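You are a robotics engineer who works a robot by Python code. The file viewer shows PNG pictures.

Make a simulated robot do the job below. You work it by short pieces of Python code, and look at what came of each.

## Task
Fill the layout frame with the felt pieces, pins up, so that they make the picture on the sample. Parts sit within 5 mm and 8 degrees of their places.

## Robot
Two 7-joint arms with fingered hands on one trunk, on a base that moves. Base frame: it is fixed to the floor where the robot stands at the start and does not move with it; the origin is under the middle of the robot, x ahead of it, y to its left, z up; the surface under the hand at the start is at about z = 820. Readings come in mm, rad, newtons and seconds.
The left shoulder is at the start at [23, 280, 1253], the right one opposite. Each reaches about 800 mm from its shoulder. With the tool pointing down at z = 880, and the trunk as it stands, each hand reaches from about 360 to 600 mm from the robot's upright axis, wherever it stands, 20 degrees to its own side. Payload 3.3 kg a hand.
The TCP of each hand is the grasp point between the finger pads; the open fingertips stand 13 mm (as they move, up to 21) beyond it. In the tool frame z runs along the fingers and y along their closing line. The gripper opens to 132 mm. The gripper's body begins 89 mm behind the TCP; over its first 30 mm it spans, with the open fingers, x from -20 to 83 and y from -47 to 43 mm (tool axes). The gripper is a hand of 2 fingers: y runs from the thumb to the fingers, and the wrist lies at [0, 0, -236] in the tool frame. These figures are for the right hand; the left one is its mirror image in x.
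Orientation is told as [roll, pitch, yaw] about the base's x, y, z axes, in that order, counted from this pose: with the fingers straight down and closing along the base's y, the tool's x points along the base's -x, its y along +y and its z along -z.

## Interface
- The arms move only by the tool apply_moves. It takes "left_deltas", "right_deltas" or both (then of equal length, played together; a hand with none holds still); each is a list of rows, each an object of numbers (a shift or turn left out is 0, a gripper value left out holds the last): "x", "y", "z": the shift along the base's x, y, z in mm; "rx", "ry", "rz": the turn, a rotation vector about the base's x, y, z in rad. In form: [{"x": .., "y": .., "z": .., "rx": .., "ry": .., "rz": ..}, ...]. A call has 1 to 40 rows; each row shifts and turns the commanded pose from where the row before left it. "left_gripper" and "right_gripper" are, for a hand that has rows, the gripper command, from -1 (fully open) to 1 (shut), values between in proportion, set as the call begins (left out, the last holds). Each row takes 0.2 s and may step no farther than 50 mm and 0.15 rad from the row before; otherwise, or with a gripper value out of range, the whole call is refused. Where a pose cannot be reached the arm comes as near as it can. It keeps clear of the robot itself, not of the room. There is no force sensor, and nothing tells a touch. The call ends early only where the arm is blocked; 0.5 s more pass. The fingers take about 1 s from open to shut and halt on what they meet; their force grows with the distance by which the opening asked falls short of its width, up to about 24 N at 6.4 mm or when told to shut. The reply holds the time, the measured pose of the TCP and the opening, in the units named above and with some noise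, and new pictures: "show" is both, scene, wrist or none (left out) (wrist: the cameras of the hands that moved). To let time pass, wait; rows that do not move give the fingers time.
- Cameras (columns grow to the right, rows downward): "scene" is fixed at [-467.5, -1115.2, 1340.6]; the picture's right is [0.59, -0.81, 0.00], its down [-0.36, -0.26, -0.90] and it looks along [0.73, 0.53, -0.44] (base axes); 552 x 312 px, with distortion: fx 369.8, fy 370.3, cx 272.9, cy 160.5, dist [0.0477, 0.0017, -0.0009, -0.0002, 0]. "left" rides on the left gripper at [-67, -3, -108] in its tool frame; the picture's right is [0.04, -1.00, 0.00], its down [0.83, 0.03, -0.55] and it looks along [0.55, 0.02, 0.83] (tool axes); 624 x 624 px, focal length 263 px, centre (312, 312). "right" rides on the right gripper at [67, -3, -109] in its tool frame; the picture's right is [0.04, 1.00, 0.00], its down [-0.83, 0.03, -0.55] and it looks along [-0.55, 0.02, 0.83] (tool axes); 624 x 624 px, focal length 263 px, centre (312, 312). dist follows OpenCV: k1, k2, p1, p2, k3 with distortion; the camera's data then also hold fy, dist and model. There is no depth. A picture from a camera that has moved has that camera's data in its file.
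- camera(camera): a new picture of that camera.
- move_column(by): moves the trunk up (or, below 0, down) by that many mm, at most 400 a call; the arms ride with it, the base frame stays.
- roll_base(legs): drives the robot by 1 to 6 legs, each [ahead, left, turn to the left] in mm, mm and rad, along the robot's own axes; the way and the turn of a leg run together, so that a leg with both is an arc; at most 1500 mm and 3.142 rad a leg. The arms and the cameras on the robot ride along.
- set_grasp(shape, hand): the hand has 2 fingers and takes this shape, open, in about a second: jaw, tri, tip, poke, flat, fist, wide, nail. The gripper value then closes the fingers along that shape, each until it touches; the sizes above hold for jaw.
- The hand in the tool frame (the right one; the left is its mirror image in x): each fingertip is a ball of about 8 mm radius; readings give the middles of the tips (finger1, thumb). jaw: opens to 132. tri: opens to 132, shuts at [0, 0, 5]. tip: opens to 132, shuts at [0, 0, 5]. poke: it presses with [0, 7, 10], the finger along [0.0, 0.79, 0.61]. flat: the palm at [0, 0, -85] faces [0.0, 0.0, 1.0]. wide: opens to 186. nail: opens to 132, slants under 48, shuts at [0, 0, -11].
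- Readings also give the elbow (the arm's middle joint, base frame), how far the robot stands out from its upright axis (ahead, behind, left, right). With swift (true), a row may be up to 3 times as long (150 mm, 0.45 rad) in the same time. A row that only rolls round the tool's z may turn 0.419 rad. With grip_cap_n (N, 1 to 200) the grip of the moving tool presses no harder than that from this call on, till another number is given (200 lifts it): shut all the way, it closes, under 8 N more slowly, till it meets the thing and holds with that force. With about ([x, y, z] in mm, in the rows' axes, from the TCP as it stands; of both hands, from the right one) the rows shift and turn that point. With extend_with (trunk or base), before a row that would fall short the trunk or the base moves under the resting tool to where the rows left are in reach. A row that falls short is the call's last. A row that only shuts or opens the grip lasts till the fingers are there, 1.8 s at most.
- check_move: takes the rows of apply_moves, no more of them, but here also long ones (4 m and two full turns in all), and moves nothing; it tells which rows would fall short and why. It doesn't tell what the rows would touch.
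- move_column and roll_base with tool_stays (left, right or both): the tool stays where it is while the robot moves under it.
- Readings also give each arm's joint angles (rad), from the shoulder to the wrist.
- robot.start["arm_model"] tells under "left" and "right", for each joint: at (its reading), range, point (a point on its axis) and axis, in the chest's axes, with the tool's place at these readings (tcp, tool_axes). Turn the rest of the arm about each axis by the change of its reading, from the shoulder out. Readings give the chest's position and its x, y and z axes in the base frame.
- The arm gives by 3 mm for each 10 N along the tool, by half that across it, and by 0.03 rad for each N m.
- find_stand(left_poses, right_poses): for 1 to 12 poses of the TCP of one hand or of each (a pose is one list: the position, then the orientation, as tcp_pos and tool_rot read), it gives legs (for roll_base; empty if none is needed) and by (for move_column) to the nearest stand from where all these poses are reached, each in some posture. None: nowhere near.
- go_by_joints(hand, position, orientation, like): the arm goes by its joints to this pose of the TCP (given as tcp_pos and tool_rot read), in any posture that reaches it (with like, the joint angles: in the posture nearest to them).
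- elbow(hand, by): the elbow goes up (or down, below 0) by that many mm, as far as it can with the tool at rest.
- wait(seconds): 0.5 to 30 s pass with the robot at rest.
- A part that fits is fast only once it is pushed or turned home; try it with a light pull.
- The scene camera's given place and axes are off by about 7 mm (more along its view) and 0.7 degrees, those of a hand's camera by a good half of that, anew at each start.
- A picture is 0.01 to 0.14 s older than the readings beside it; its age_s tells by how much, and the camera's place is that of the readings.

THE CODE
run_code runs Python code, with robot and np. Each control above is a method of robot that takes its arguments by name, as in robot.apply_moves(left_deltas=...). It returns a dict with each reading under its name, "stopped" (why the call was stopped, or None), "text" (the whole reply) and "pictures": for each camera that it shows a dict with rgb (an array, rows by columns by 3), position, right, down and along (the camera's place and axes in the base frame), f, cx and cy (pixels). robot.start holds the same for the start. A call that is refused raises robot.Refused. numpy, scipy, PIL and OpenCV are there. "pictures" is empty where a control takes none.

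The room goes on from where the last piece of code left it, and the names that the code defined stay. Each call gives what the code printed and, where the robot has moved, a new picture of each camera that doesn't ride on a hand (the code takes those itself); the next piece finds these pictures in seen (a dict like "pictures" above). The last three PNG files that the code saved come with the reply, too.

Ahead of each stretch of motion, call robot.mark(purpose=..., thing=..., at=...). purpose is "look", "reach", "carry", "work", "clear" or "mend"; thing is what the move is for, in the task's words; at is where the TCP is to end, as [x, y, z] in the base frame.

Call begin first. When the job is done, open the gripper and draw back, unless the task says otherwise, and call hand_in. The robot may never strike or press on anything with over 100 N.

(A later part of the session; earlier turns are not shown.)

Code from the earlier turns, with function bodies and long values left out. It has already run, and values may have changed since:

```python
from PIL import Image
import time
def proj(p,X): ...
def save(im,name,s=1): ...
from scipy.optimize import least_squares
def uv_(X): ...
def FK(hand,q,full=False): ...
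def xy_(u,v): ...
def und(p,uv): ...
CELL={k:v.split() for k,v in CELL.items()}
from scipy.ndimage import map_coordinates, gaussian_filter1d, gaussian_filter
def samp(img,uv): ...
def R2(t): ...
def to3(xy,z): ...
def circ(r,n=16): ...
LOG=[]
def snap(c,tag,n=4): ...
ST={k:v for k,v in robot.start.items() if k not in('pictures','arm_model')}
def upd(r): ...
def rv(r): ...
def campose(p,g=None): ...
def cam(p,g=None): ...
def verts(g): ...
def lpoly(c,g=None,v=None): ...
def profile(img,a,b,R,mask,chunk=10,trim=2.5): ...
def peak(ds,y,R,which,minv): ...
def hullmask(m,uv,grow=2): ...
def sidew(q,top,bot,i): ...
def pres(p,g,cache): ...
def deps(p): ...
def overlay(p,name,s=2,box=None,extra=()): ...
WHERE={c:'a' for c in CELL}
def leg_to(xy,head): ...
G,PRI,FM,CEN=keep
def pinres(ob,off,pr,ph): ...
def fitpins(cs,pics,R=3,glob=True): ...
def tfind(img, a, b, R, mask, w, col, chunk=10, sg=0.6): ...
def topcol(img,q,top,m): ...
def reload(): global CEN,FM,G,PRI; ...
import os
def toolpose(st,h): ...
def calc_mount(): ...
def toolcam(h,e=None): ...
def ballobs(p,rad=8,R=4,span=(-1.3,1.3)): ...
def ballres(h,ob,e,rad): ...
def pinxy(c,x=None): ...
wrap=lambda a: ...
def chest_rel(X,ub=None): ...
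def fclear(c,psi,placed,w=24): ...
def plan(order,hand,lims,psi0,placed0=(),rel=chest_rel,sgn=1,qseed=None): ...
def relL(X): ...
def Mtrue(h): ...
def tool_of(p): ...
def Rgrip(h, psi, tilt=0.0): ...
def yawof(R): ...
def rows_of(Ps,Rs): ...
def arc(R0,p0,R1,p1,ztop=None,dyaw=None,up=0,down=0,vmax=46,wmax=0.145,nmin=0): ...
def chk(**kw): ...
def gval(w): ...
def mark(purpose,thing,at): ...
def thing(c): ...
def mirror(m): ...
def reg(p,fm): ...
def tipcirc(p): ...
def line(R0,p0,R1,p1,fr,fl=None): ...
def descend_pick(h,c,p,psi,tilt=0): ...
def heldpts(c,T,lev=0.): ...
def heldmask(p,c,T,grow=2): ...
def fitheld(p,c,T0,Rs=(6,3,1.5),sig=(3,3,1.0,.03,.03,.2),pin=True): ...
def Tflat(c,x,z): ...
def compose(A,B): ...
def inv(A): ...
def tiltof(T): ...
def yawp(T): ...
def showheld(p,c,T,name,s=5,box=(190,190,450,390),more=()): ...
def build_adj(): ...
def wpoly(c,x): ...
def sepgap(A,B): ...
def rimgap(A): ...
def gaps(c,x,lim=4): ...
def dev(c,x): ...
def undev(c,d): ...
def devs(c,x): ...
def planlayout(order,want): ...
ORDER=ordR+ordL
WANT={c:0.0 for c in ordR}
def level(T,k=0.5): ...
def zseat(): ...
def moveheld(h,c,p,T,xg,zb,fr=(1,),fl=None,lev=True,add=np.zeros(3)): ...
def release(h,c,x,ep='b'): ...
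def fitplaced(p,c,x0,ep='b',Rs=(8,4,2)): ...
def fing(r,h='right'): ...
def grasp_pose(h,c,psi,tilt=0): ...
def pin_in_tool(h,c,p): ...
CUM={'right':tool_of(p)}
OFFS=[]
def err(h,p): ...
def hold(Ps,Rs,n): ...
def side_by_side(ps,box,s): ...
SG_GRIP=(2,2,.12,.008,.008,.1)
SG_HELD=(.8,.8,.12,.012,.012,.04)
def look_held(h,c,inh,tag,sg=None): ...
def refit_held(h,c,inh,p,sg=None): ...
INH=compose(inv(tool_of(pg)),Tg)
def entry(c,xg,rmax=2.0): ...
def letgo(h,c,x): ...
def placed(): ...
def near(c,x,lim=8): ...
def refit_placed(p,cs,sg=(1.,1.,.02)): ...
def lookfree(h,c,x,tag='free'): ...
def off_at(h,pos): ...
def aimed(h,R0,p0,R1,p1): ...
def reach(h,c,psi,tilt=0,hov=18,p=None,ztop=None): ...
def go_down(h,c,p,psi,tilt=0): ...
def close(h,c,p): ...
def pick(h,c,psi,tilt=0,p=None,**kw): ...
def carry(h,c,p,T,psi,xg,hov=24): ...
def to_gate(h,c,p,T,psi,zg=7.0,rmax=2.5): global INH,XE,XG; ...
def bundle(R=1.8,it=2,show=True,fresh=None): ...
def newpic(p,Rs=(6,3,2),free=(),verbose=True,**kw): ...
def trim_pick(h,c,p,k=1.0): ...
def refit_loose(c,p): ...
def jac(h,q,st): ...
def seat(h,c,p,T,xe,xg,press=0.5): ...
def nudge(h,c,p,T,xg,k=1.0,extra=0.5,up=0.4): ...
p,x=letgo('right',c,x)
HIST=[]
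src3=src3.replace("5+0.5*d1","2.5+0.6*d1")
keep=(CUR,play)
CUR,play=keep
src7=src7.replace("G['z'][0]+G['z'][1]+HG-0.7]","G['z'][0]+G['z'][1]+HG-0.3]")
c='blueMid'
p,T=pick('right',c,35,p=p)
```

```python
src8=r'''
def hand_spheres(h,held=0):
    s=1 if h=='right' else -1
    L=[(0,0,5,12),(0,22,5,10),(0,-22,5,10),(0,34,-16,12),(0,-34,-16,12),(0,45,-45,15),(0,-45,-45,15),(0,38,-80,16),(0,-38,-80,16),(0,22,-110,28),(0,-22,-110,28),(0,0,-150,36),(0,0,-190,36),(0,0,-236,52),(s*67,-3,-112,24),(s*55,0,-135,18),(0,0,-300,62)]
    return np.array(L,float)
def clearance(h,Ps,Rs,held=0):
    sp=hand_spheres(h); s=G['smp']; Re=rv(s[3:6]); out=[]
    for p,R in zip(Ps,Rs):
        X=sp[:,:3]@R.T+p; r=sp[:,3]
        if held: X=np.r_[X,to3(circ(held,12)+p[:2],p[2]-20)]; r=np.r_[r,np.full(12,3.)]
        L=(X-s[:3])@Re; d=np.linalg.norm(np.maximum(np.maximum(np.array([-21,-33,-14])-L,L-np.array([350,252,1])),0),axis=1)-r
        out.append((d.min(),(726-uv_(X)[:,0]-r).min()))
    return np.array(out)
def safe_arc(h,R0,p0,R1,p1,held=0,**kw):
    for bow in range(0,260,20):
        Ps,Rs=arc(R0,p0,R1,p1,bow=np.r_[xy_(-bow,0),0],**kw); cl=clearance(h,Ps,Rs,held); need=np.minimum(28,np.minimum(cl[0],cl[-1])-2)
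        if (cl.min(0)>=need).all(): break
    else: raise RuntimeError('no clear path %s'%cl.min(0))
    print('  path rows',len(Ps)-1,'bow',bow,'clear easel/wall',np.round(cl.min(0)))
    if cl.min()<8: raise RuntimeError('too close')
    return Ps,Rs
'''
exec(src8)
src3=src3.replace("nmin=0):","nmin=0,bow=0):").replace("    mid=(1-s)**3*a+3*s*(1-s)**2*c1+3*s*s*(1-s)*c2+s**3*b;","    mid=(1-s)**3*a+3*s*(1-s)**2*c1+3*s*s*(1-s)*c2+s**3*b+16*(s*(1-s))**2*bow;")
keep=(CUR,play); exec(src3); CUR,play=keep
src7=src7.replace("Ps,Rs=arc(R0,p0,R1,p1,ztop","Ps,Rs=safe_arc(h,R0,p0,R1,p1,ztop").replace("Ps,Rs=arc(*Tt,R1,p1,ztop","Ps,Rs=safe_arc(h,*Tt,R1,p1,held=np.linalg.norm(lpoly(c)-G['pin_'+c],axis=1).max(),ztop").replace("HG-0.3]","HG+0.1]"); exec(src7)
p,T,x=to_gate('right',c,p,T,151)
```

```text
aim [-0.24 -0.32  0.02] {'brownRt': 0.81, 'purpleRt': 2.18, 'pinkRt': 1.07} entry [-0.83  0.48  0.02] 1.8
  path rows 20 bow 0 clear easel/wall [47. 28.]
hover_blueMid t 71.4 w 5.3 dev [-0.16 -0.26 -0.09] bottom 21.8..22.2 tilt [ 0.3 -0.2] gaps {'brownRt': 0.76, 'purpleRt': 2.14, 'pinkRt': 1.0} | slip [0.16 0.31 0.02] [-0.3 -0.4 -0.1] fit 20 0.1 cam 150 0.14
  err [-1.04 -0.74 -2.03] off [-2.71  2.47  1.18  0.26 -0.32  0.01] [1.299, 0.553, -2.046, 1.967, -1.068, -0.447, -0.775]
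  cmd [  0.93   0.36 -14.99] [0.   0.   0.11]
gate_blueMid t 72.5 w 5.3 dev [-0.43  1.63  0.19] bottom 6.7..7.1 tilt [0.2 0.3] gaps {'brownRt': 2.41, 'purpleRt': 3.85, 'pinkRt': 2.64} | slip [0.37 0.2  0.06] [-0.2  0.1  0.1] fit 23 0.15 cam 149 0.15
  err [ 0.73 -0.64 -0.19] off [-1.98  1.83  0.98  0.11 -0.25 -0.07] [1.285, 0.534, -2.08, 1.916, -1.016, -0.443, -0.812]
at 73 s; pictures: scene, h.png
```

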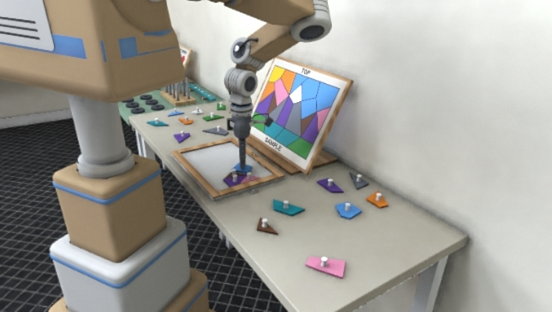

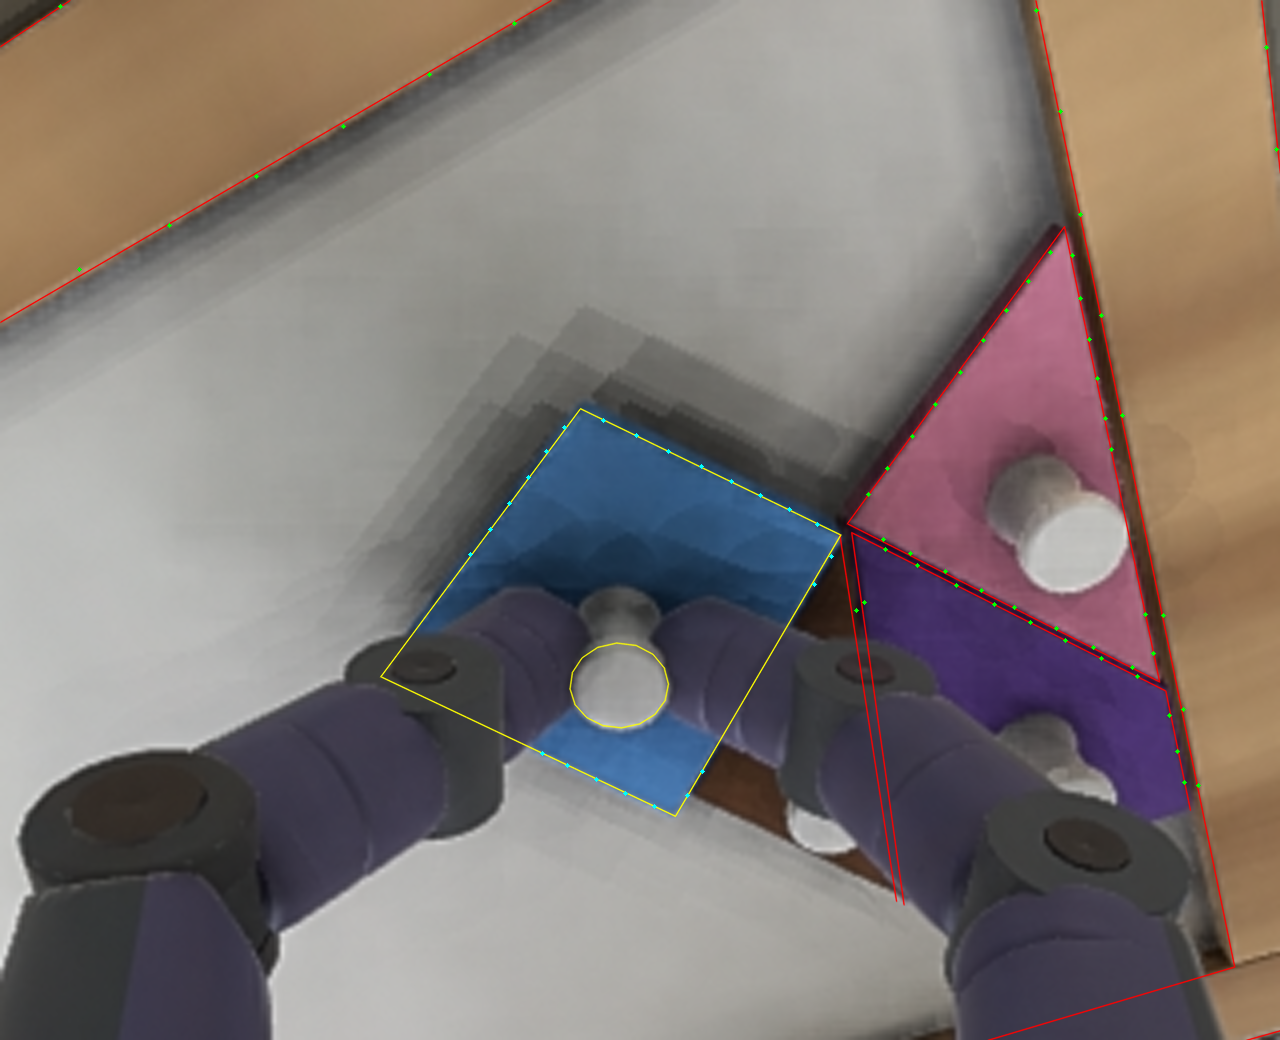

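```python
def xof(c,T): x=np.r_[0,0,yawp(T)]; x[:2]=T[1][:2]-R2(x[2])@G['pin_'+c]; return x
def seat(h,c,p,T,xe,xg,press=0.5,extra=0.4):
    Tt=tool_of(p); inh=compose(inv(Tt),level(T,0.)); z0=T[1][2]-zseat(); Ps=[Tt[1]];Rs=[Tt[0]]; x=xof(c,T)
    if min(gaps(c,x,99).values())>1.3: xe=np.r_[x[:2]*.7+xe[:2]*.3,xe[2]]
    d=xg[:2]-xe[:2]; n=np.linalg.norm(d); xt=xg+np.r_[d/max(n,1.)*extra,0]
    for f,z in ([(0,z0*.8),(0.1,3.4),(1,1.4),(1,-press)] if n>0.6 else [(0,z0*.8),(.5,2.6),(1,-press)]):
        R1,p1=compose(Tflat(c,xe+(xt-xe)*f,zseat()+z),inv(inh)); Ps.append(p1);Rs.append(R1)
    play(h,*hold(np.array(Ps),Rs,1)); print('  cmd',np.round(Ps[-1]-Ps[0],2))
    p,T,x=look_held(h,c,compose(inv(Tt),T),'seat',sg=(.8,.8,.3,.02,.02,.04)); refit_placed(p,placed()); print('  aim',devs(c,xg),'gaps',gaps(c,x),ST['chest position'],ST[h+'_fingertips'])
    showheld(p,c,T,'s.png',4,(160,130,480,390)); return p,T,x
p,T,x=seat('right',c,p,T,XE,XG)
def okseat(c,T,x,xg,tol=0.9):
    low=heldpts(c,T,-G['z'][1])[:,2]-G['z'][0]-G['z'][2]; return low.max()<1.3 and np.linalg.norm((x-xg)*[1,1,30])<tol
if okseat(c,T,x,XG): p,x=letgo('right',c,x); overlay(p,'a.png',4,(160,130,480,390))
```

```text
cmd [-2.29  0.6  -7.35]
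seat_blueMid t 73.7 w 5.3 dev [ 0.19 -2.2   0.03] bottom 0.2..0.4 tilt [-0.1  0.2] gaps {'brownRt': -0.89, 'purpleRt': 1.03, 'pinkRt': 1.88} | slip [-0.12  0.01  0.19] [-0.3 -0.1 -0.2] fit 23 0.08 cam 150 0.12
  err [-1.38  0.2   0.64] off [-3.36  2.03  1.62  0.1  -0.25  0.14] [1.264, 0.527, -2.086, 1.902, -1.002, -0.459, -0.822]
  moved {'purpleRt': [0.62, -1.26, -0.42]}
  aim [-0.24 -0.32  0.02] gaps {'brownRt': -0.89, 'purpleRt': 1.78, 'pinkRt': 2.13} [-28.7, -304.7, 1351.4] [[0.5, 12.0, 5.3], [0.1, -10.8, 5.4]]
at 74 s; pictures: scene, s.png
```

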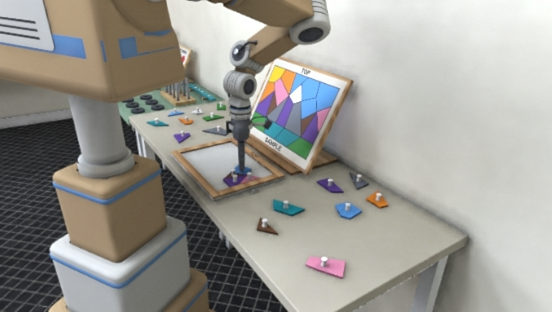

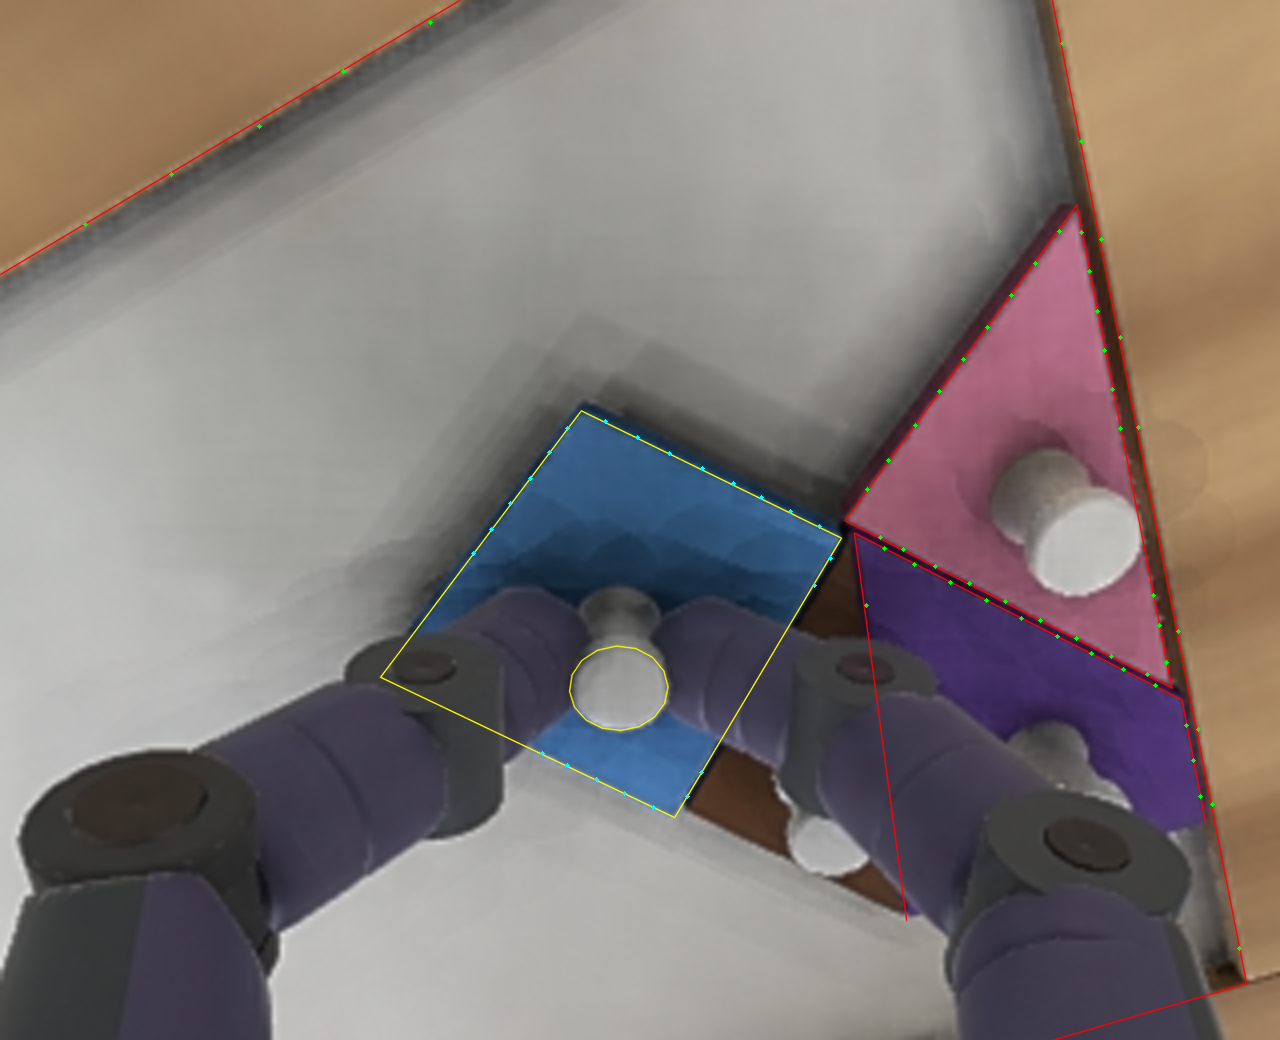

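```python
def fkw(st,h='right'):
    t,R=FK(h,st[h+'_joint angles']); A=np.array(st['chest axes']).T; return A@t+st['chest position'],t,A@R
for q in LOG[-16:]:
    st=q['st']; w,t,R=fkw(st); tt=tool_of(q)
    print(q['tag'],st['time_s'],'fk-cam',np.round(w-tt[1],1),'tcp-cam',np.round(st['right_tcp_pos']-tt[1],1),'chest',st['chest position'],st['chest axes'][2][:2],np.round(G['n_%d'%q['id']][:3],1))
for hh in HIST[-3:]:
    rows=np.array([[r[k] for k in('x','y','z','rx','ry','rz')] for r in hh['rows']]); print(np.round(rows[-6:,:3],1).tolist(),np.round(np.array(hh['q1'])-hh['q0'],3),round(hh['dt'],1))
J=jac('right',ST['right_joint angles'],ST); print(np.round(J[:3]),np.round(J[3:],2)); dq=np.array(HIST[-1]['q1'])-HIST[-1]['q0']; print(J@dq)
```

```text
trim_brownRt 47.8 fk-cam [-3.2  3.8  2.9] tcp-cam [-1.7  3.3  1.4] chest [-30.1, -305.2, 1351.3] [0.0042, 0.0012] [ 0.4 -0.4 -0.1]
trim_brownRt 48.9 fk-cam [-3.9  3.2  3.8] tcp-cam [-1.2  2.6  0.4] chest [-31.3, -307.2, 1351.7] [0.0045, 0.0003] [ 1.   0.9 -0. ]
trim_brownRt 50.0 fk-cam [-5.   2.5  3.2] tcp-cam [-2.2  1.9  1.6] chest [-31.3, -307.3, 1351.7] [0.0045, 0.0002] [-0.4  0.  -0.8]
grip_brownRt 51.3 fk-cam [-5.   3.1  3.1] tcp-cam [-2.4  1.9  1.6] chest [-31.3, -307.4, 1351.7] [0.0045, 0.0002] [-0.3  0.  -0.9]
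hover_brownRt 54.4 fk-cam [-3.9  1.8  3.4] tcp-cam [-0.4  1.1 -0.2] chest [-29.9, -305.1, 1354.5] [0.0053, 0.0018] [-1.3  1.2  0.8]
gate_brownRt 56.2 fk-cam [-4.3  2.1  3.4] tcp-cam [-1.5 -0.3  0.4] chest [-30.0, -305.3, 1354.5] [0.0053, 0.0017] [ 0.1  0.1 -0.1]
wait_brownRt 56.7 fk-cam [-3.8  1.8  3.1] tcp-cam [-1.5 -0.2  0.5] chest [-30.0, -305.3, 1354.5] [0.0053, 0.0017] [ 0.2  0.1 -0.1]
seat_brownRt 57.8 fk-cam [-3.2  2.   2.7] tcp-cam [-0.6  0.6  0.9] chest [-29.6, -305.0, 1353.9] [0.0049, 0.0019] [-0.1  0.5  0.2]
nudge_brownRt 58.5 fk-cam [-3.4  2.   2.7] tcp-cam [-1.8  1.5 -0.7] chest [-29.1, -305.0, 1353.8] [0.0052, 0.0019] [-0.3  0.3  0.7]
free_brownRt 59.8 fk-cam [-2.6  1.9  2.7] tcp-cam [-1.8  1.7 -0.7] chest [-29.4, -304.8, 1353.8] [0.0051, 0.002] [0.3 0.4 0.3]
pre_blueMid 64.4 fk-cam [-3.2  3.6  4.5] tcp-cam [-1.4  0.8  1.4] chest [-29.5, -307.4, 1352.3] [0.0052, 0.0] [ 0.2 -0.5  0.1]
down_blueMid 65.4 fk-cam [-4.4  3.4  3.8] tcp-cam [-1.2  1.5  0.9] chest [-29.4, -307.4, 1352.3] [0.0053, 0.0] [ 0.5 -1.1 -0.7]
grip_blueMid 66.4 fk-cam [-4.2  2.9  4. ] tcp-cam [-0.6  1.8  0.6] chest [-29.5, -307.4, 1352.3] [0.0053, 0.0] [ 1.  -1.1 -0.6]
hover_blueMid 71.4 fk-cam [-4.3  2.9  2.7] tcp-cam [-1.2  2.7  0.4] chest [-29.5, -304.9, 1353.0] [0.0055, 0.0018] [-0.6  0.3  0.5]
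gate_blueMid 72.5 fk-cam [-4.2  3.8  3.1] tcp-cam [-1.1  2.3  0.5] chest [-28.7, -304.7, 1351.4] [0.0056, 0.0018] [-0.7  1.1 -1. ]
seat_blueMid 73.7 fk-cam [-4.   3.3  2.7] tcp-cam [-2.2  3.2  0.6] chest [-28.7, -304.7, 1351.4] [0.0056, 0.0018] [ 0.4 -0.2 -0. ]
[[-3.1, 31.6, -1.7], [-2.9, 30.3, -2.7], [-1.8, 18.9, -3.3], [-0.5, 5.1, -7.6], [0.0, 0.0, -6.1], [0.0, 0.0, -3.4]] [ 0.322 -0.538  0.048  1.405 -0.459 -1.063 -0.567] 5.0
[[0.6, 0.2, -5.2], [0.4, 0.1, -5.2], [0.0, 0.0, -3.3], [0.0, 0.0, -1.2]] [-0.014 -0.019 -0.034 -0.051  0.052  0.004 -0.037] 1.1
[[-0.3, 0.2, -1.4], [-0.2, 0.0, -2.1], [-1.8, 0.3, -2.0], [0.0, 0.0, -1.9], [0.0, 0.0, 0.0]] [-0.021 -0.007 -0.006 -0.014  0.014 -0.016 -0.01 ] 1.2
[[ 496.  104.  209. -332.   30. -235.    0.]
 [  77. -368.  388.  149.  281.   25.    0.]
 [ 238.  -14.  159.   91.   -1.    0.   -0.]] [[ 0.15 -0.3   0.89  0.43  0.89  0.11 -0.  ]
 [-0.99 -0.05 -0.37  0.5  -0.1   0.99 -0.  ]
 [ 0.   -0.95 -0.26  0.75 -0.44 -0.   -1.  ]]
[-3.575  0.077 -7.144 -0.002 -0.001  0.002]
at 74 s; pictures: none, as the robot has not moved
```

```python
G['b_brownRt']=undev('brownRt',dev('brownRt',G['b_brownRt'])+[.6,-1.5,0])
p['heldmask']=heldmask(p,c,T,1); refit_placed(p,placed()); print({k:devs(k,G['b_'+k]).tolist() for k in placed()},gaps(c,x))
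D,mg=planlayout(ORDER,WANT); XG=undev(c,D[c]); print(devs(c,XG),gaps(c,XG),mg)
def off_bias(h,c,wl=0.55):
    """last offset minus the expected one, from this piece's recent offsets in the frame"""
    L=[o[3][:3] for o in OFFS if o[0]==h and o[1].endswith('_'+c) and o[1].split('_')[0] in('hover','gate','trimg','seat','nudge')]
    if len(L)<2: return np.zeros(3)
    return (1-wl)*(L[-1]-np.mean(L[:-1],0))*[1,1,0]
def nudge(h,c,p,T,xg,extra=0.,up=0.4,k=1.):
    Tt=tool_of(p); x=xof(c,T); d=xg[:2]-x[:2]; n=np.linalg.norm(d); xt=np.r_[x[:2]+d*(1+extra/max(n,.3)),xg[2]]
    R1,p1=compose(Tflat(c,xt,min(T[1][2],zseat()+.1)),inv(compose(inv(Tt),level(T,0.)))); p1=p1+k*off_bias(h,c)
    Ps=np.array([Tt[1],Tt[1]*.4+p1*.6+[0,0,up],p1,p1]); play(h,Ps,[Tt[0],R1,R1,R1]); print('  cmd',np.round(p1-Tt[1],2))
    p,T,x=look_held(h,c,compose(inv(Tt),T),'nudge',sg=(.8,.8,.3,.02,.02,.04)); refit_placed(p,placed()); print('  gaps',gaps(c,x))
    showheld(p,c,T,'s.png',4,(160,130,480,390)); return p,T,x
print(off_bias('right',c))
p,T,x=nudge('right',c,p,T,XG)
if okseat(c,T,x,XG): p,x=letgo('right',c,x); overlay(p,'a.png',4,(160,130,480,390))
```

```text
moved {'brownRt': [1.35, -0.86, 0.06]}
{'brownRt': [1.35, -0.86, 0.06], 'purpleRt': [0.67, -1.39, -0.51], 'pinkRt': [-0.09, -0.31, -0.44]} {'brownRt': 0.76, 'purpleRt': 1.93, 'pinkRt': 2.12}
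[ 0.58 -1.07  0.04] {'brownRt': 1.35, 'purpleRt': 2.13, 'pinkRt': 1.11} {'blueMid': np.float64(1.35), 'blueTop': np.float64(1.94), 'tealBL': np.float64(1.62), 'purpleC': np.float64(0.35), 'grayLf': np.float64(0.35), 'brownLf': np.float64(0.49), 'pinkLf': np.float64(0.44), 'orangeTop': np.float64(0.49), 'blueTri': np.float64(1.29), 'white': np.float64(1.37), 'grayC': np.float64(1.29), 'tealBR': np.float64(1.05), 'greenBR': np.float64(0.52), 'blueTR': np.float64(1.19), 'yellow': np.float64(0.84), 'orangeLf': np.float64(1.25), 'purpleLf': np.float64(1.2), 'greenBL': np.float64(1.41)}
[-0.457 -0.054  0.   ]
  cmd [ 0.45 -0.83 -0.23]
nudge_blueMid t 74.4 w 5.8 dev [ 0.41 -1.55  0.11] bottom 0.3..0.4 tilt [-0.   0.2] gaps {'brownRt': 1.09, 'purpleRt': 1.9, 'pinkRt': 1.51} | slip [-0.07 -0.15  0.12] [0.1 0.  0.1] fit 23 0.09 cam 152 0.1
  err [0.13 0.53 0.13] off [-3.25  2.47  1.7   0.14 -0.26  0.11] [1.265, 0.529, -2.086, 1.901, -1.0, -0.457, -0.824]
  gaps {'brownRt': 1.08, 'purpleRt': 1.93, 'pinkRt': 1.53}
  t 75.7 w 23.0 [[0.2, 19.1, 5.4], [-0.2, -21.4, 5.8]]
  moved {'brownRt': [1.55, -1.14, 0.06]}
free t 75.7 w 23.0 dev [ 0.57 -1.79  0.17] [ 0.57 -1.75  0.11] gaps {'brownRt': 1.18, 'purpleRt': 1.41, 'pinkRt': 1.53} fit 24 0.08 cam 180 0.09
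at 76 s; pictures: scene, s.png, a.png
```

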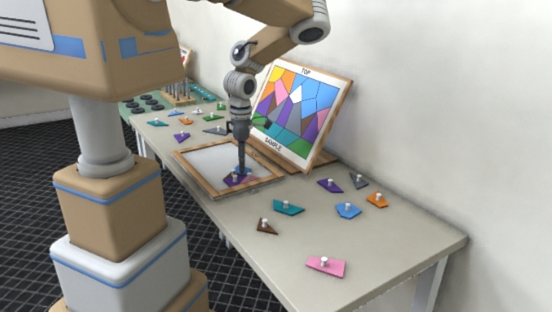

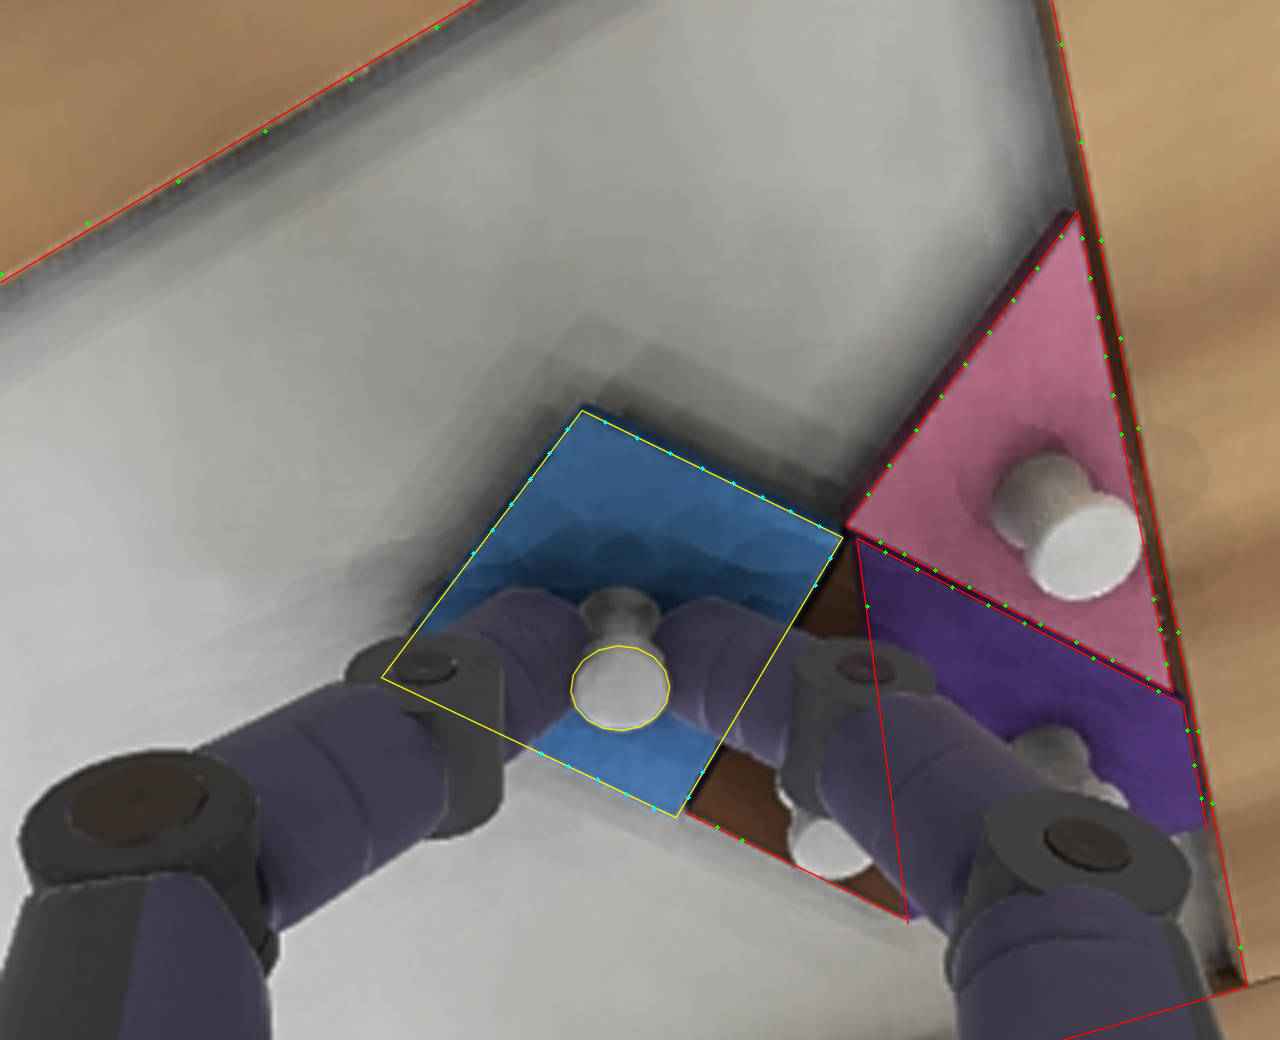

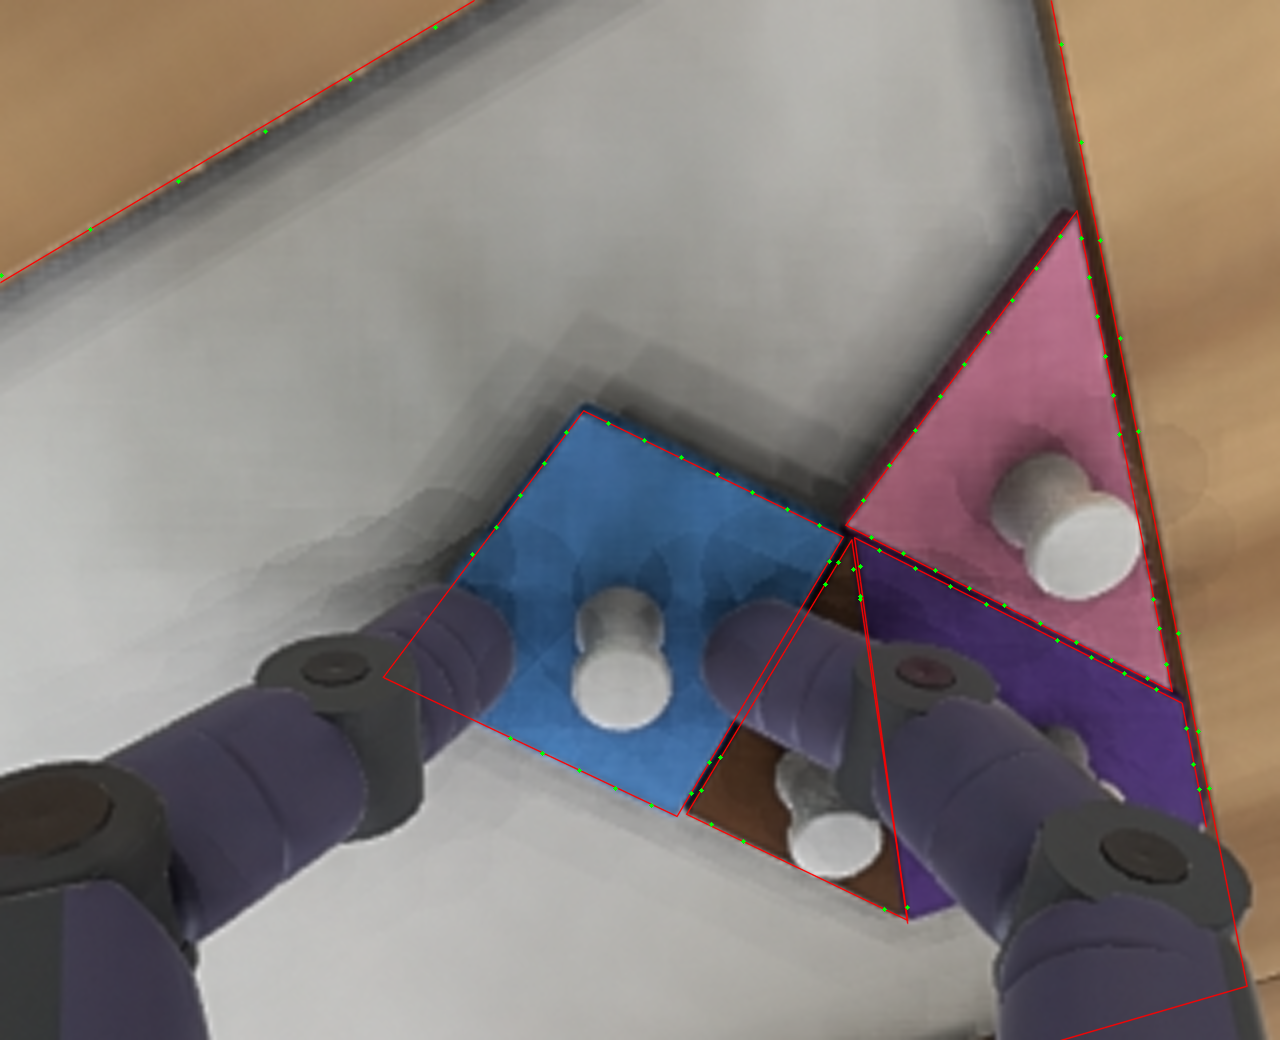

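```python
def refresh(n=8):
    fr=[q for q in LOG[-n:] if q.get('obs') and not q.get('skip') and q['tag'].split('_')[0] in('pre','down','hover','gate')]
    for q in LOG:
        if q['tag'].split('_')[0] in('seat','nudge','free','trim','grip','regrip','wait'): q['skip']=True
    bundle(show=False,fresh=[]); fitpins([k for k in CELL if WHERE[k]=='a'],[q for q in LOG if not q.get('skip')],2,False)
t0=time.time(); refresh(); print(time.time()-t0,G['z'],G['scale'],G['inset'],G['fdim'],Mtrue('right')[1])
c='blueTop'; p,T=pick('right',c,155,p=p)
p,T,x=to_gate('right',c,p,T,0)
```

```text
19.05415987968445 [818.577   5.175   8.01   13.193] [0.999 0.998] [0.541] [271.992 181.846  21.62 ] [  66.427   -4.101 -112.333]
  path rows 13 bow 0 clear easel/wall [77. 91.]
pre t 79.3 pin moved [-0.21 -0.09] {'blueTop': ([-2.2, 1.0], 21, 0.1)} cam 214 0.07
  err [-1.63 -0.11 -0.55] off [-1.75  1.99  1.09  0.15  0.05 -0.19] [1.316, 1.4, -2.175, 1.574, -0.709, -0.044, -2.016]
down t 80.6 pin off the grip point [ 1.   -0.43 -0.32]
  err [-0.93  0.46 -0.42] off [-2.68  2.45  0.67  0.16  0.14 -0.17] [1.253, 1.349, -2.187, 1.518, -0.637, -0.026, -2.002]
  t 81.9 w 8.9 [[-0.2, 13.4, 4.8], [0.2, -10.9, 3.8]]
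grip: shift [-0.23  0.06  0.11] [0.5 0.1 0.3] in hand [ 0.27  0.55 17.48] [(0, 11), (1, 3), (2, 6), (4, 9)] 0.16
aim [-0.   -0.43 -0.06] {'rim': 2.08, 'blueMid': 2.45} entry [-0.   -0.43 -0.06] 2.08
  path rows 24 bow 0 clear easel/wall [36. 89.]
hover_blueTop t 87.7 w 9.0 dev [-0.9  -0.92 -0.39] bottom 22.4..23.7 tilt [-1.  -0.4] gaps {'rim': 2.45, 'blueMid': 2.3} | slip [-0.11  0.13  0.09] [-0.5  0.1 -0.2] fit 26 0.35 cam 289 0.14
  err [-0.08  0.9  -1.1 ] off [-2.26  3.25  0.34 -0.24 -0.09 -0.15] [1.215, 0.553, -1.826, 1.765, -1.185, -0.391, 1.705]
  cmd [  0.13  -1.   -15.99] [ 0.   -0.    0.32]
gate_blueTop t 89.0 w 9.0 dev [-0.05 -0.83  0.36] bottom 6.6..8.1 tilt [-0.5  1.2] gaps {'rim': 2.36, 'blueMid': 2.08} | slip [-0.36  0.15  0.04] [ 0.   1.6 -0. ] fit 27 0.24 cam 266 0.13
  err [-0.08  0.21  0.4 ] off [-2.34  3.46  0.74 -0.29  0.05  0.09] [1.182, 0.543, -1.838, 1.712, -1.145, -0.403, 1.648]
at 89 s; pictures: scene, g.png, h.png
```

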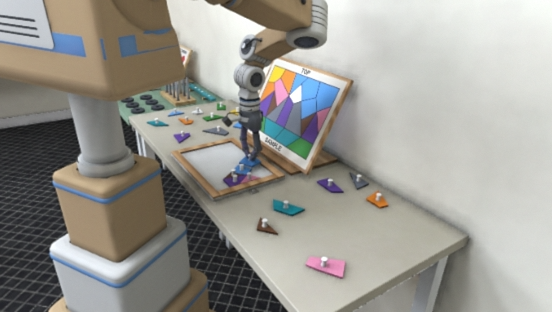

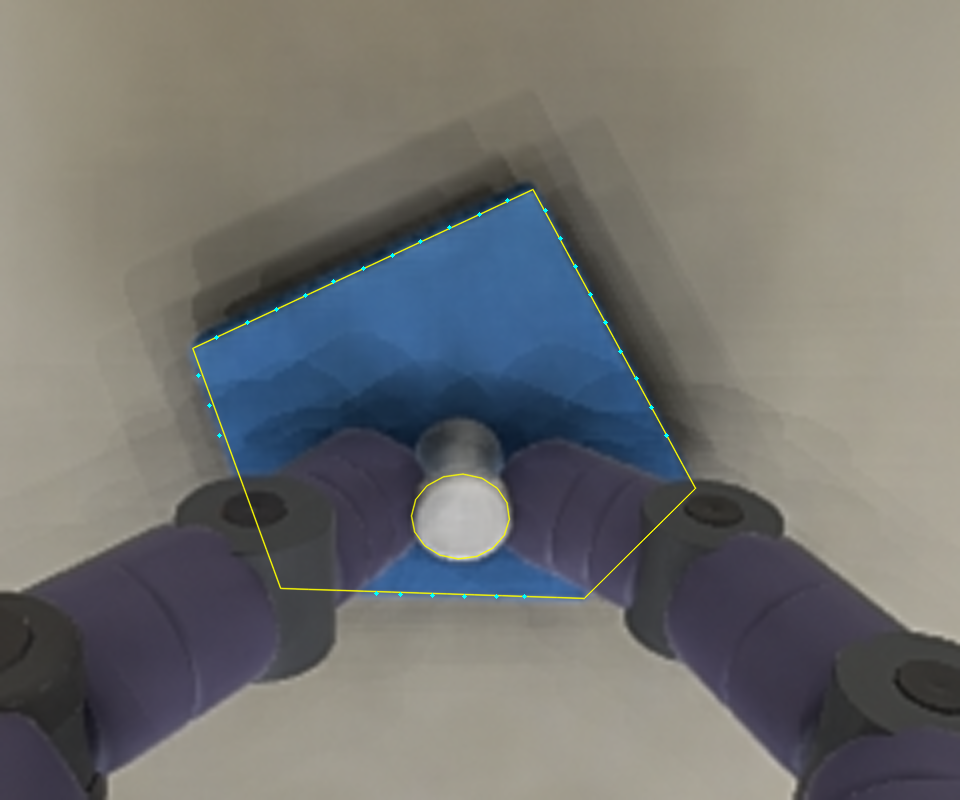

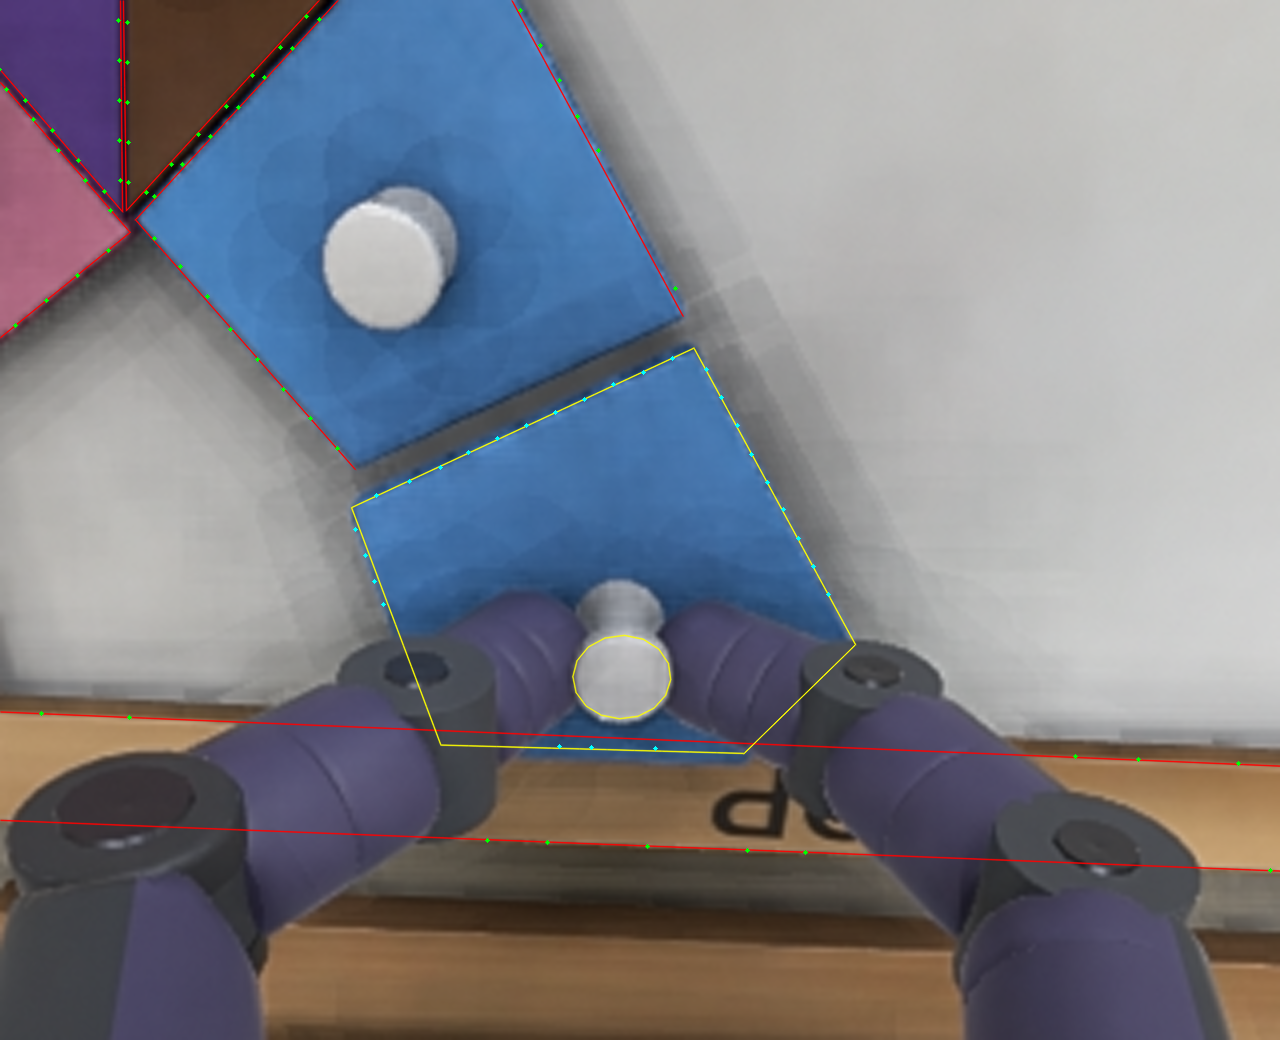

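```python
qs=[q for q in LOG if q['tag'].endswith(c)]; print([q['tag'] for q in qs])
overlay(qs[0],'t1.png',6,(230,190,400,340)); overlay(qs[1],'t2.png',6,(230,190,400,340))
save(np.concatenate([np.array(Image.open('t1.png')),np.array(Image.open('t2.png'))],1),'a.png'); os.remove('t1.png');os.remove('t2.png')
save(side_by_side([qs[1],qs[2],qs[-1]],(235,205,390,335),4)*1.2,'b.png')
print(np.round(lpoly(c),1),{k:np.round(verts(G)[k],1) for k in CELL[c]})
```

```text
['pre_blueTop', 'down_blueTop', 'grip_blueTop', 'hover_blueTop', 'gate_blueTop']
[[ -9.4 -34.7]
 [ 32.9 -13. ]
 [ 23.2  24.1]
 [-22.2  24.1]
 [-35.7   4.8]] {'wR': array([167. , 119.8]), 'k': array([210.1, 141.9]), 't4': array([200.2, 180. ]), 't3': array([154., 180.]), 'wT': array([140.1, 160.1])}
at 89 s; pictures: b.png
```

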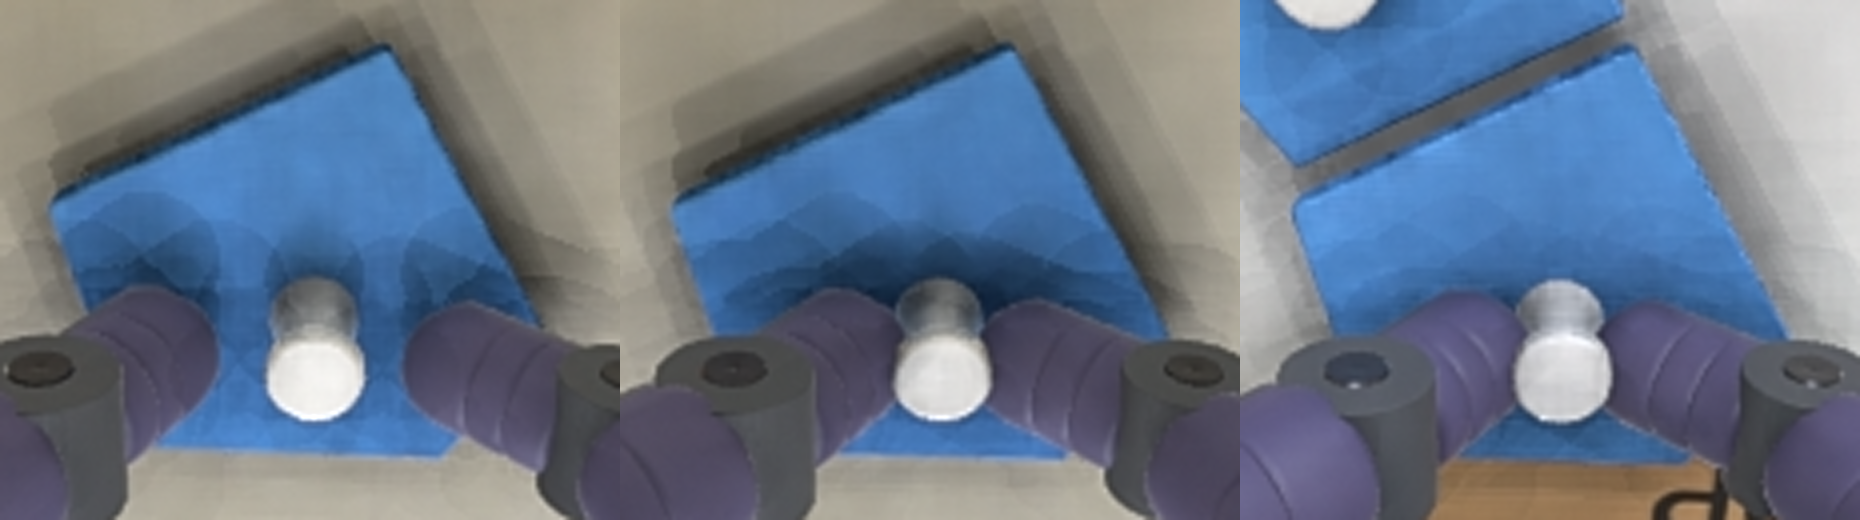

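```python
src9=r'''
def cfind(img,a,b,R,mask,w,chunk=8):
    """top edge by a template whose shading is free on both sides; weak edges are dropped"""
    out=[]; w=max(w,0); e=(b-a)/(np.linalg.norm(b-a)+1e-9); n0=np.array([e[1],-e[0]])
    for c,n,ds,pr in profile(img,a+n0*w/2,b+n0*w/2,R+w/2,mask,chunk):
        s=ds+w/2; ci=pr[:5].mean(0); co=pr[-5:].mean(0); ui,uo=ci/np.linalg.norm(ci),co/np.linalg.norm(co); ang=np.arccos(np.clip(ui@uo,-1,1))
        if ang>0.12:
            # unmix into the two colours: the outer colour's share does not depend on the inner shading
            k=np.linalg.lstsq(np.c_[ci,co],pr.T,rcond=None)[0]; f=k[1]/np.maximum(k[0]*(1 if w<1 else 1.25)+k[1],.05)
            j=np.nonzero((f[:-1]<.5)&(f[1:]>=.5))[0]
            if len(j)==1:
                j=j[0]; d=s[j]+.25*(.5-f[j])/(f[j+1]-f[j])-w
                if abs(d)<=R: out.append(c+n*(d-w/2))
        else:
            g=np.linalg.norm(gaussian_filter1d(pr,1.5,axis=0,order=1,mode='nearest'),axis=1)*4
            d=peak(s,g,R,'max' if w<.7 else 'near',0.09*np.linalg.norm(ci))
            if d is not None: out.append(c+n*(d-w/2))
    return np.array(out).reshape(-1,2)
def pinpts(p,q,T,R):
    img=p['rgb'].astype(np.float32); d=T[0].T@(q['position']-T[1]); az=np.arctan2(d[1],d[0]); po=[]
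    for lev,angs in [(1,az+np.pi+np.linspace(-1.25,1.25,11)),(0,az+np.linspace(-1.0,1.0,9))]:
        for k,a in enumerate(angs):
            f=lambda a:np.r_[G['pr'][lev]*np.cos(a),G['pr'][lev]*np.sin(a),lev*G['ph'][0]]
            u,ua,ub=proj(q,np.array([f(a),f(a-.05),f(a+.05)])@T[0].T+T[1]); e=(ub-ua)/np.linalg.norm(ub-ua); n=np.array([-e[1],e[0]]); ds=np.arange(-R-2,R+2.01,.25)
            dd=peak(ds,-gaussian_filter1d(samp(img,u+ds[:,None]*n).min(1),1.5,order=1,mode='nearest')*4,R,'max',7)
            if dd is not None: po.append((f(a),u+dd*n,n,(lev,k)))
    return po
def fitheld(p,c,T0,Rs=(6,3,1.5),sig=(3,3,1.0,.03,.03,.2),pin=True,ref=None):
    q=cam(p); img=p['rgb'].astype(np.float32); x=np.zeros(6); mkT=lambda x:(rv(x[3:])@T0[0],T0[1]+x[:3]); Lp=to3(lpoly(c)-G['pin_'+c],0); th=G['z'][1]; Rc,tc=campose(p)
    for R in Rs:
        T=mkT(x); top=heldpts(c,T); bot=heldpts(c,T,-th); m=FM[p['cam'],p['fm']].copy()
        hullmask(m,proj(q,np.r_[to3(circ(6),0),to3(circ(6.7),17.3)]@T[0].T+T[1]),0); m=m>0; ob=[]; uvs=[]
        for i in range(len(top)):
            j=(i+1)%len(top); a,b,w=sidew(q,top,bot,i); uv=cfind(img,b,a,max(R,1.8),m,w)
            if len(uv): ob.append((i,j,np.c_[und(p,uv),np.ones(len(uv))],1. if w<.7 else .7)); uvs.append(uv)
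        po=pinpts(p,q,T,min(max(R,2),4)) if pin else []
        if ref is not None: po=[o for o in po if o[3] in ref]
        PL,PU,PN=[np.array([o[k] for o in po]) for k in range(3)]; pb=np.array([ref[o[3]] for o in po]) if ref is not None else 0
        def pinr(x): R_,t_=mkT(x); return ((proj(q,PL@R_.T+t_)-PU)*PN).sum(1)
        def res(x):
            R_,t_=mkT(x); X=((Lp@R_.T+t_)-tc)@Rc; r=[np.zeros(1)]
            for i,j,xn,wt in ob:
                l=np.cross(X[i],X[j]); r.append(xn@l/np.hypot(l[0],l[1])*p['f']*wt)
            if po: r.append((pinr(x)-pb)*(.45 if ref is None else 1.0))
            return np.concatenate(r)
        def full(x):
            r=res(x)/.4; return np.r_[np.sign(r)*np.sqrt(1.5*np.log1p(r*r/1.5)) if R<=3 else np.sign(r)*np.sqrt(4*np.log1p(r*r/16)),x/np.array(sig)]
        s=least_squares(full,x,x_scale=[1,1,1,.02,.02,.02]); x=s.x
    p['heldobs']=np.concatenate(uvs+([PU] if po else [])) if uvs or po else np.zeros((0,2))
    if po: p['pinref']={o[3]:r for o,r in zip(po,pinr(x))}
    return mkT(x),dict(n=sum(len(u) for u in uvs),edges=[(o[0],len(o[2])) for o in ob],med=round(float(np.median(np.abs(res(x)))),2),dx=x)
def refit_held(h,c,inh,p,sg=None):
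    pg=[q for q in LOG if q['tag']=='grip_'+c][-1]
    T0=compose(tool_of(p),inh); T,info=fitheld(p,c,T0,Rs=(3,2),sig=sg or SG_HELD,ref=pg['pinref']); p['T']=T; p['held']=c
    x=xof(c,T); low=heldpts(c,T,-G['z'][1])[:,2]-G['z'][0]-G['z'][2]
    print(p['tag'],'t',ST['time_s'],'w',ST[h+'_width'],'dev',devs(c,x),'bottom %.1f..%.1f'%(low.min(),low.max()),'tilt',np.round(tiltof(T),1),'gaps',gaps(c,x),'| slip',np.round(info['dx'][:3],2),np.round(np.degrees(info['dx'][3:]),1),'fit',info['n'],info['med'],'cam',len(pres(p,G,{})),round(float(np.median(np.abs(pres(p,G,{})))),2))
    return p,T,x
def look_held(h,c,inh,tag,sg=None):
    p=snap(h,tag+'_'+c); reg(p,'closed'); p['where'][c]=None
    T0=compose(tool_of(p),inh); p['heldmask']=heldmask(p,c,T0,4); newpic(p,(5,3,1.5),verbose=False)
    out=refit_held(h,c,inh,p,sg); err(h,p); return out
'''
exec(src9)
pg=qs[2]; Tg,info=fitheld(pg,c,Tflat(c,G['a_'+c],G['z'][0]+G['z'][1]),Rs=(5,2.5,1.5),sig=SG_GRIP); print(info); INH=compose(inv(tool_of(pg)),Tg); print(INH[1]); showheld(pg,c,Tg,'a.png',5,(220,190,410,340))
refit_held('right',c,INH,qs[3]); p,T,x=refit_held('right',c,INH,p); showheld(p,c,T,'b.png',5,(220,190,410,340))
```

```text
{'n': 29, 'edges': [(0, 11), (1, 3), (2, 6), (4, 9)], 'med': 0.17, 'dx': array([-0.372,  0.044,  0.136,  0.011,  0.005,  0.003])}
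[ 0.184  0.665 17.448]
hover_blueTop t 89.0 w 9.0 dev [-0.9  -0.53 -0.46] bottom 21.8..24.2 tilt [-1.2 -1.7] gaps {'rim': 2.03, 'blueMid': 2.61} | slip [ 0.13 -0.07  0.2 ] [-0.6 -1.  -0.2] fit 30 0.24 cam 289 0.14
gate_blueTop t 89.0 w 9.0 dev [-0.19 -0.24  0.1 ] bottom 6.3..8.4 tilt [-1.  -1.5] gaps {'rim': 1.88, 'blueMid': 2.78} | slip [ 0.13 -0.02  0.18] [-0.4 -0.9 -0.2] fit 30 0.22 cam 266 0.13
at 89 s; pictures: a.png, b.png
```

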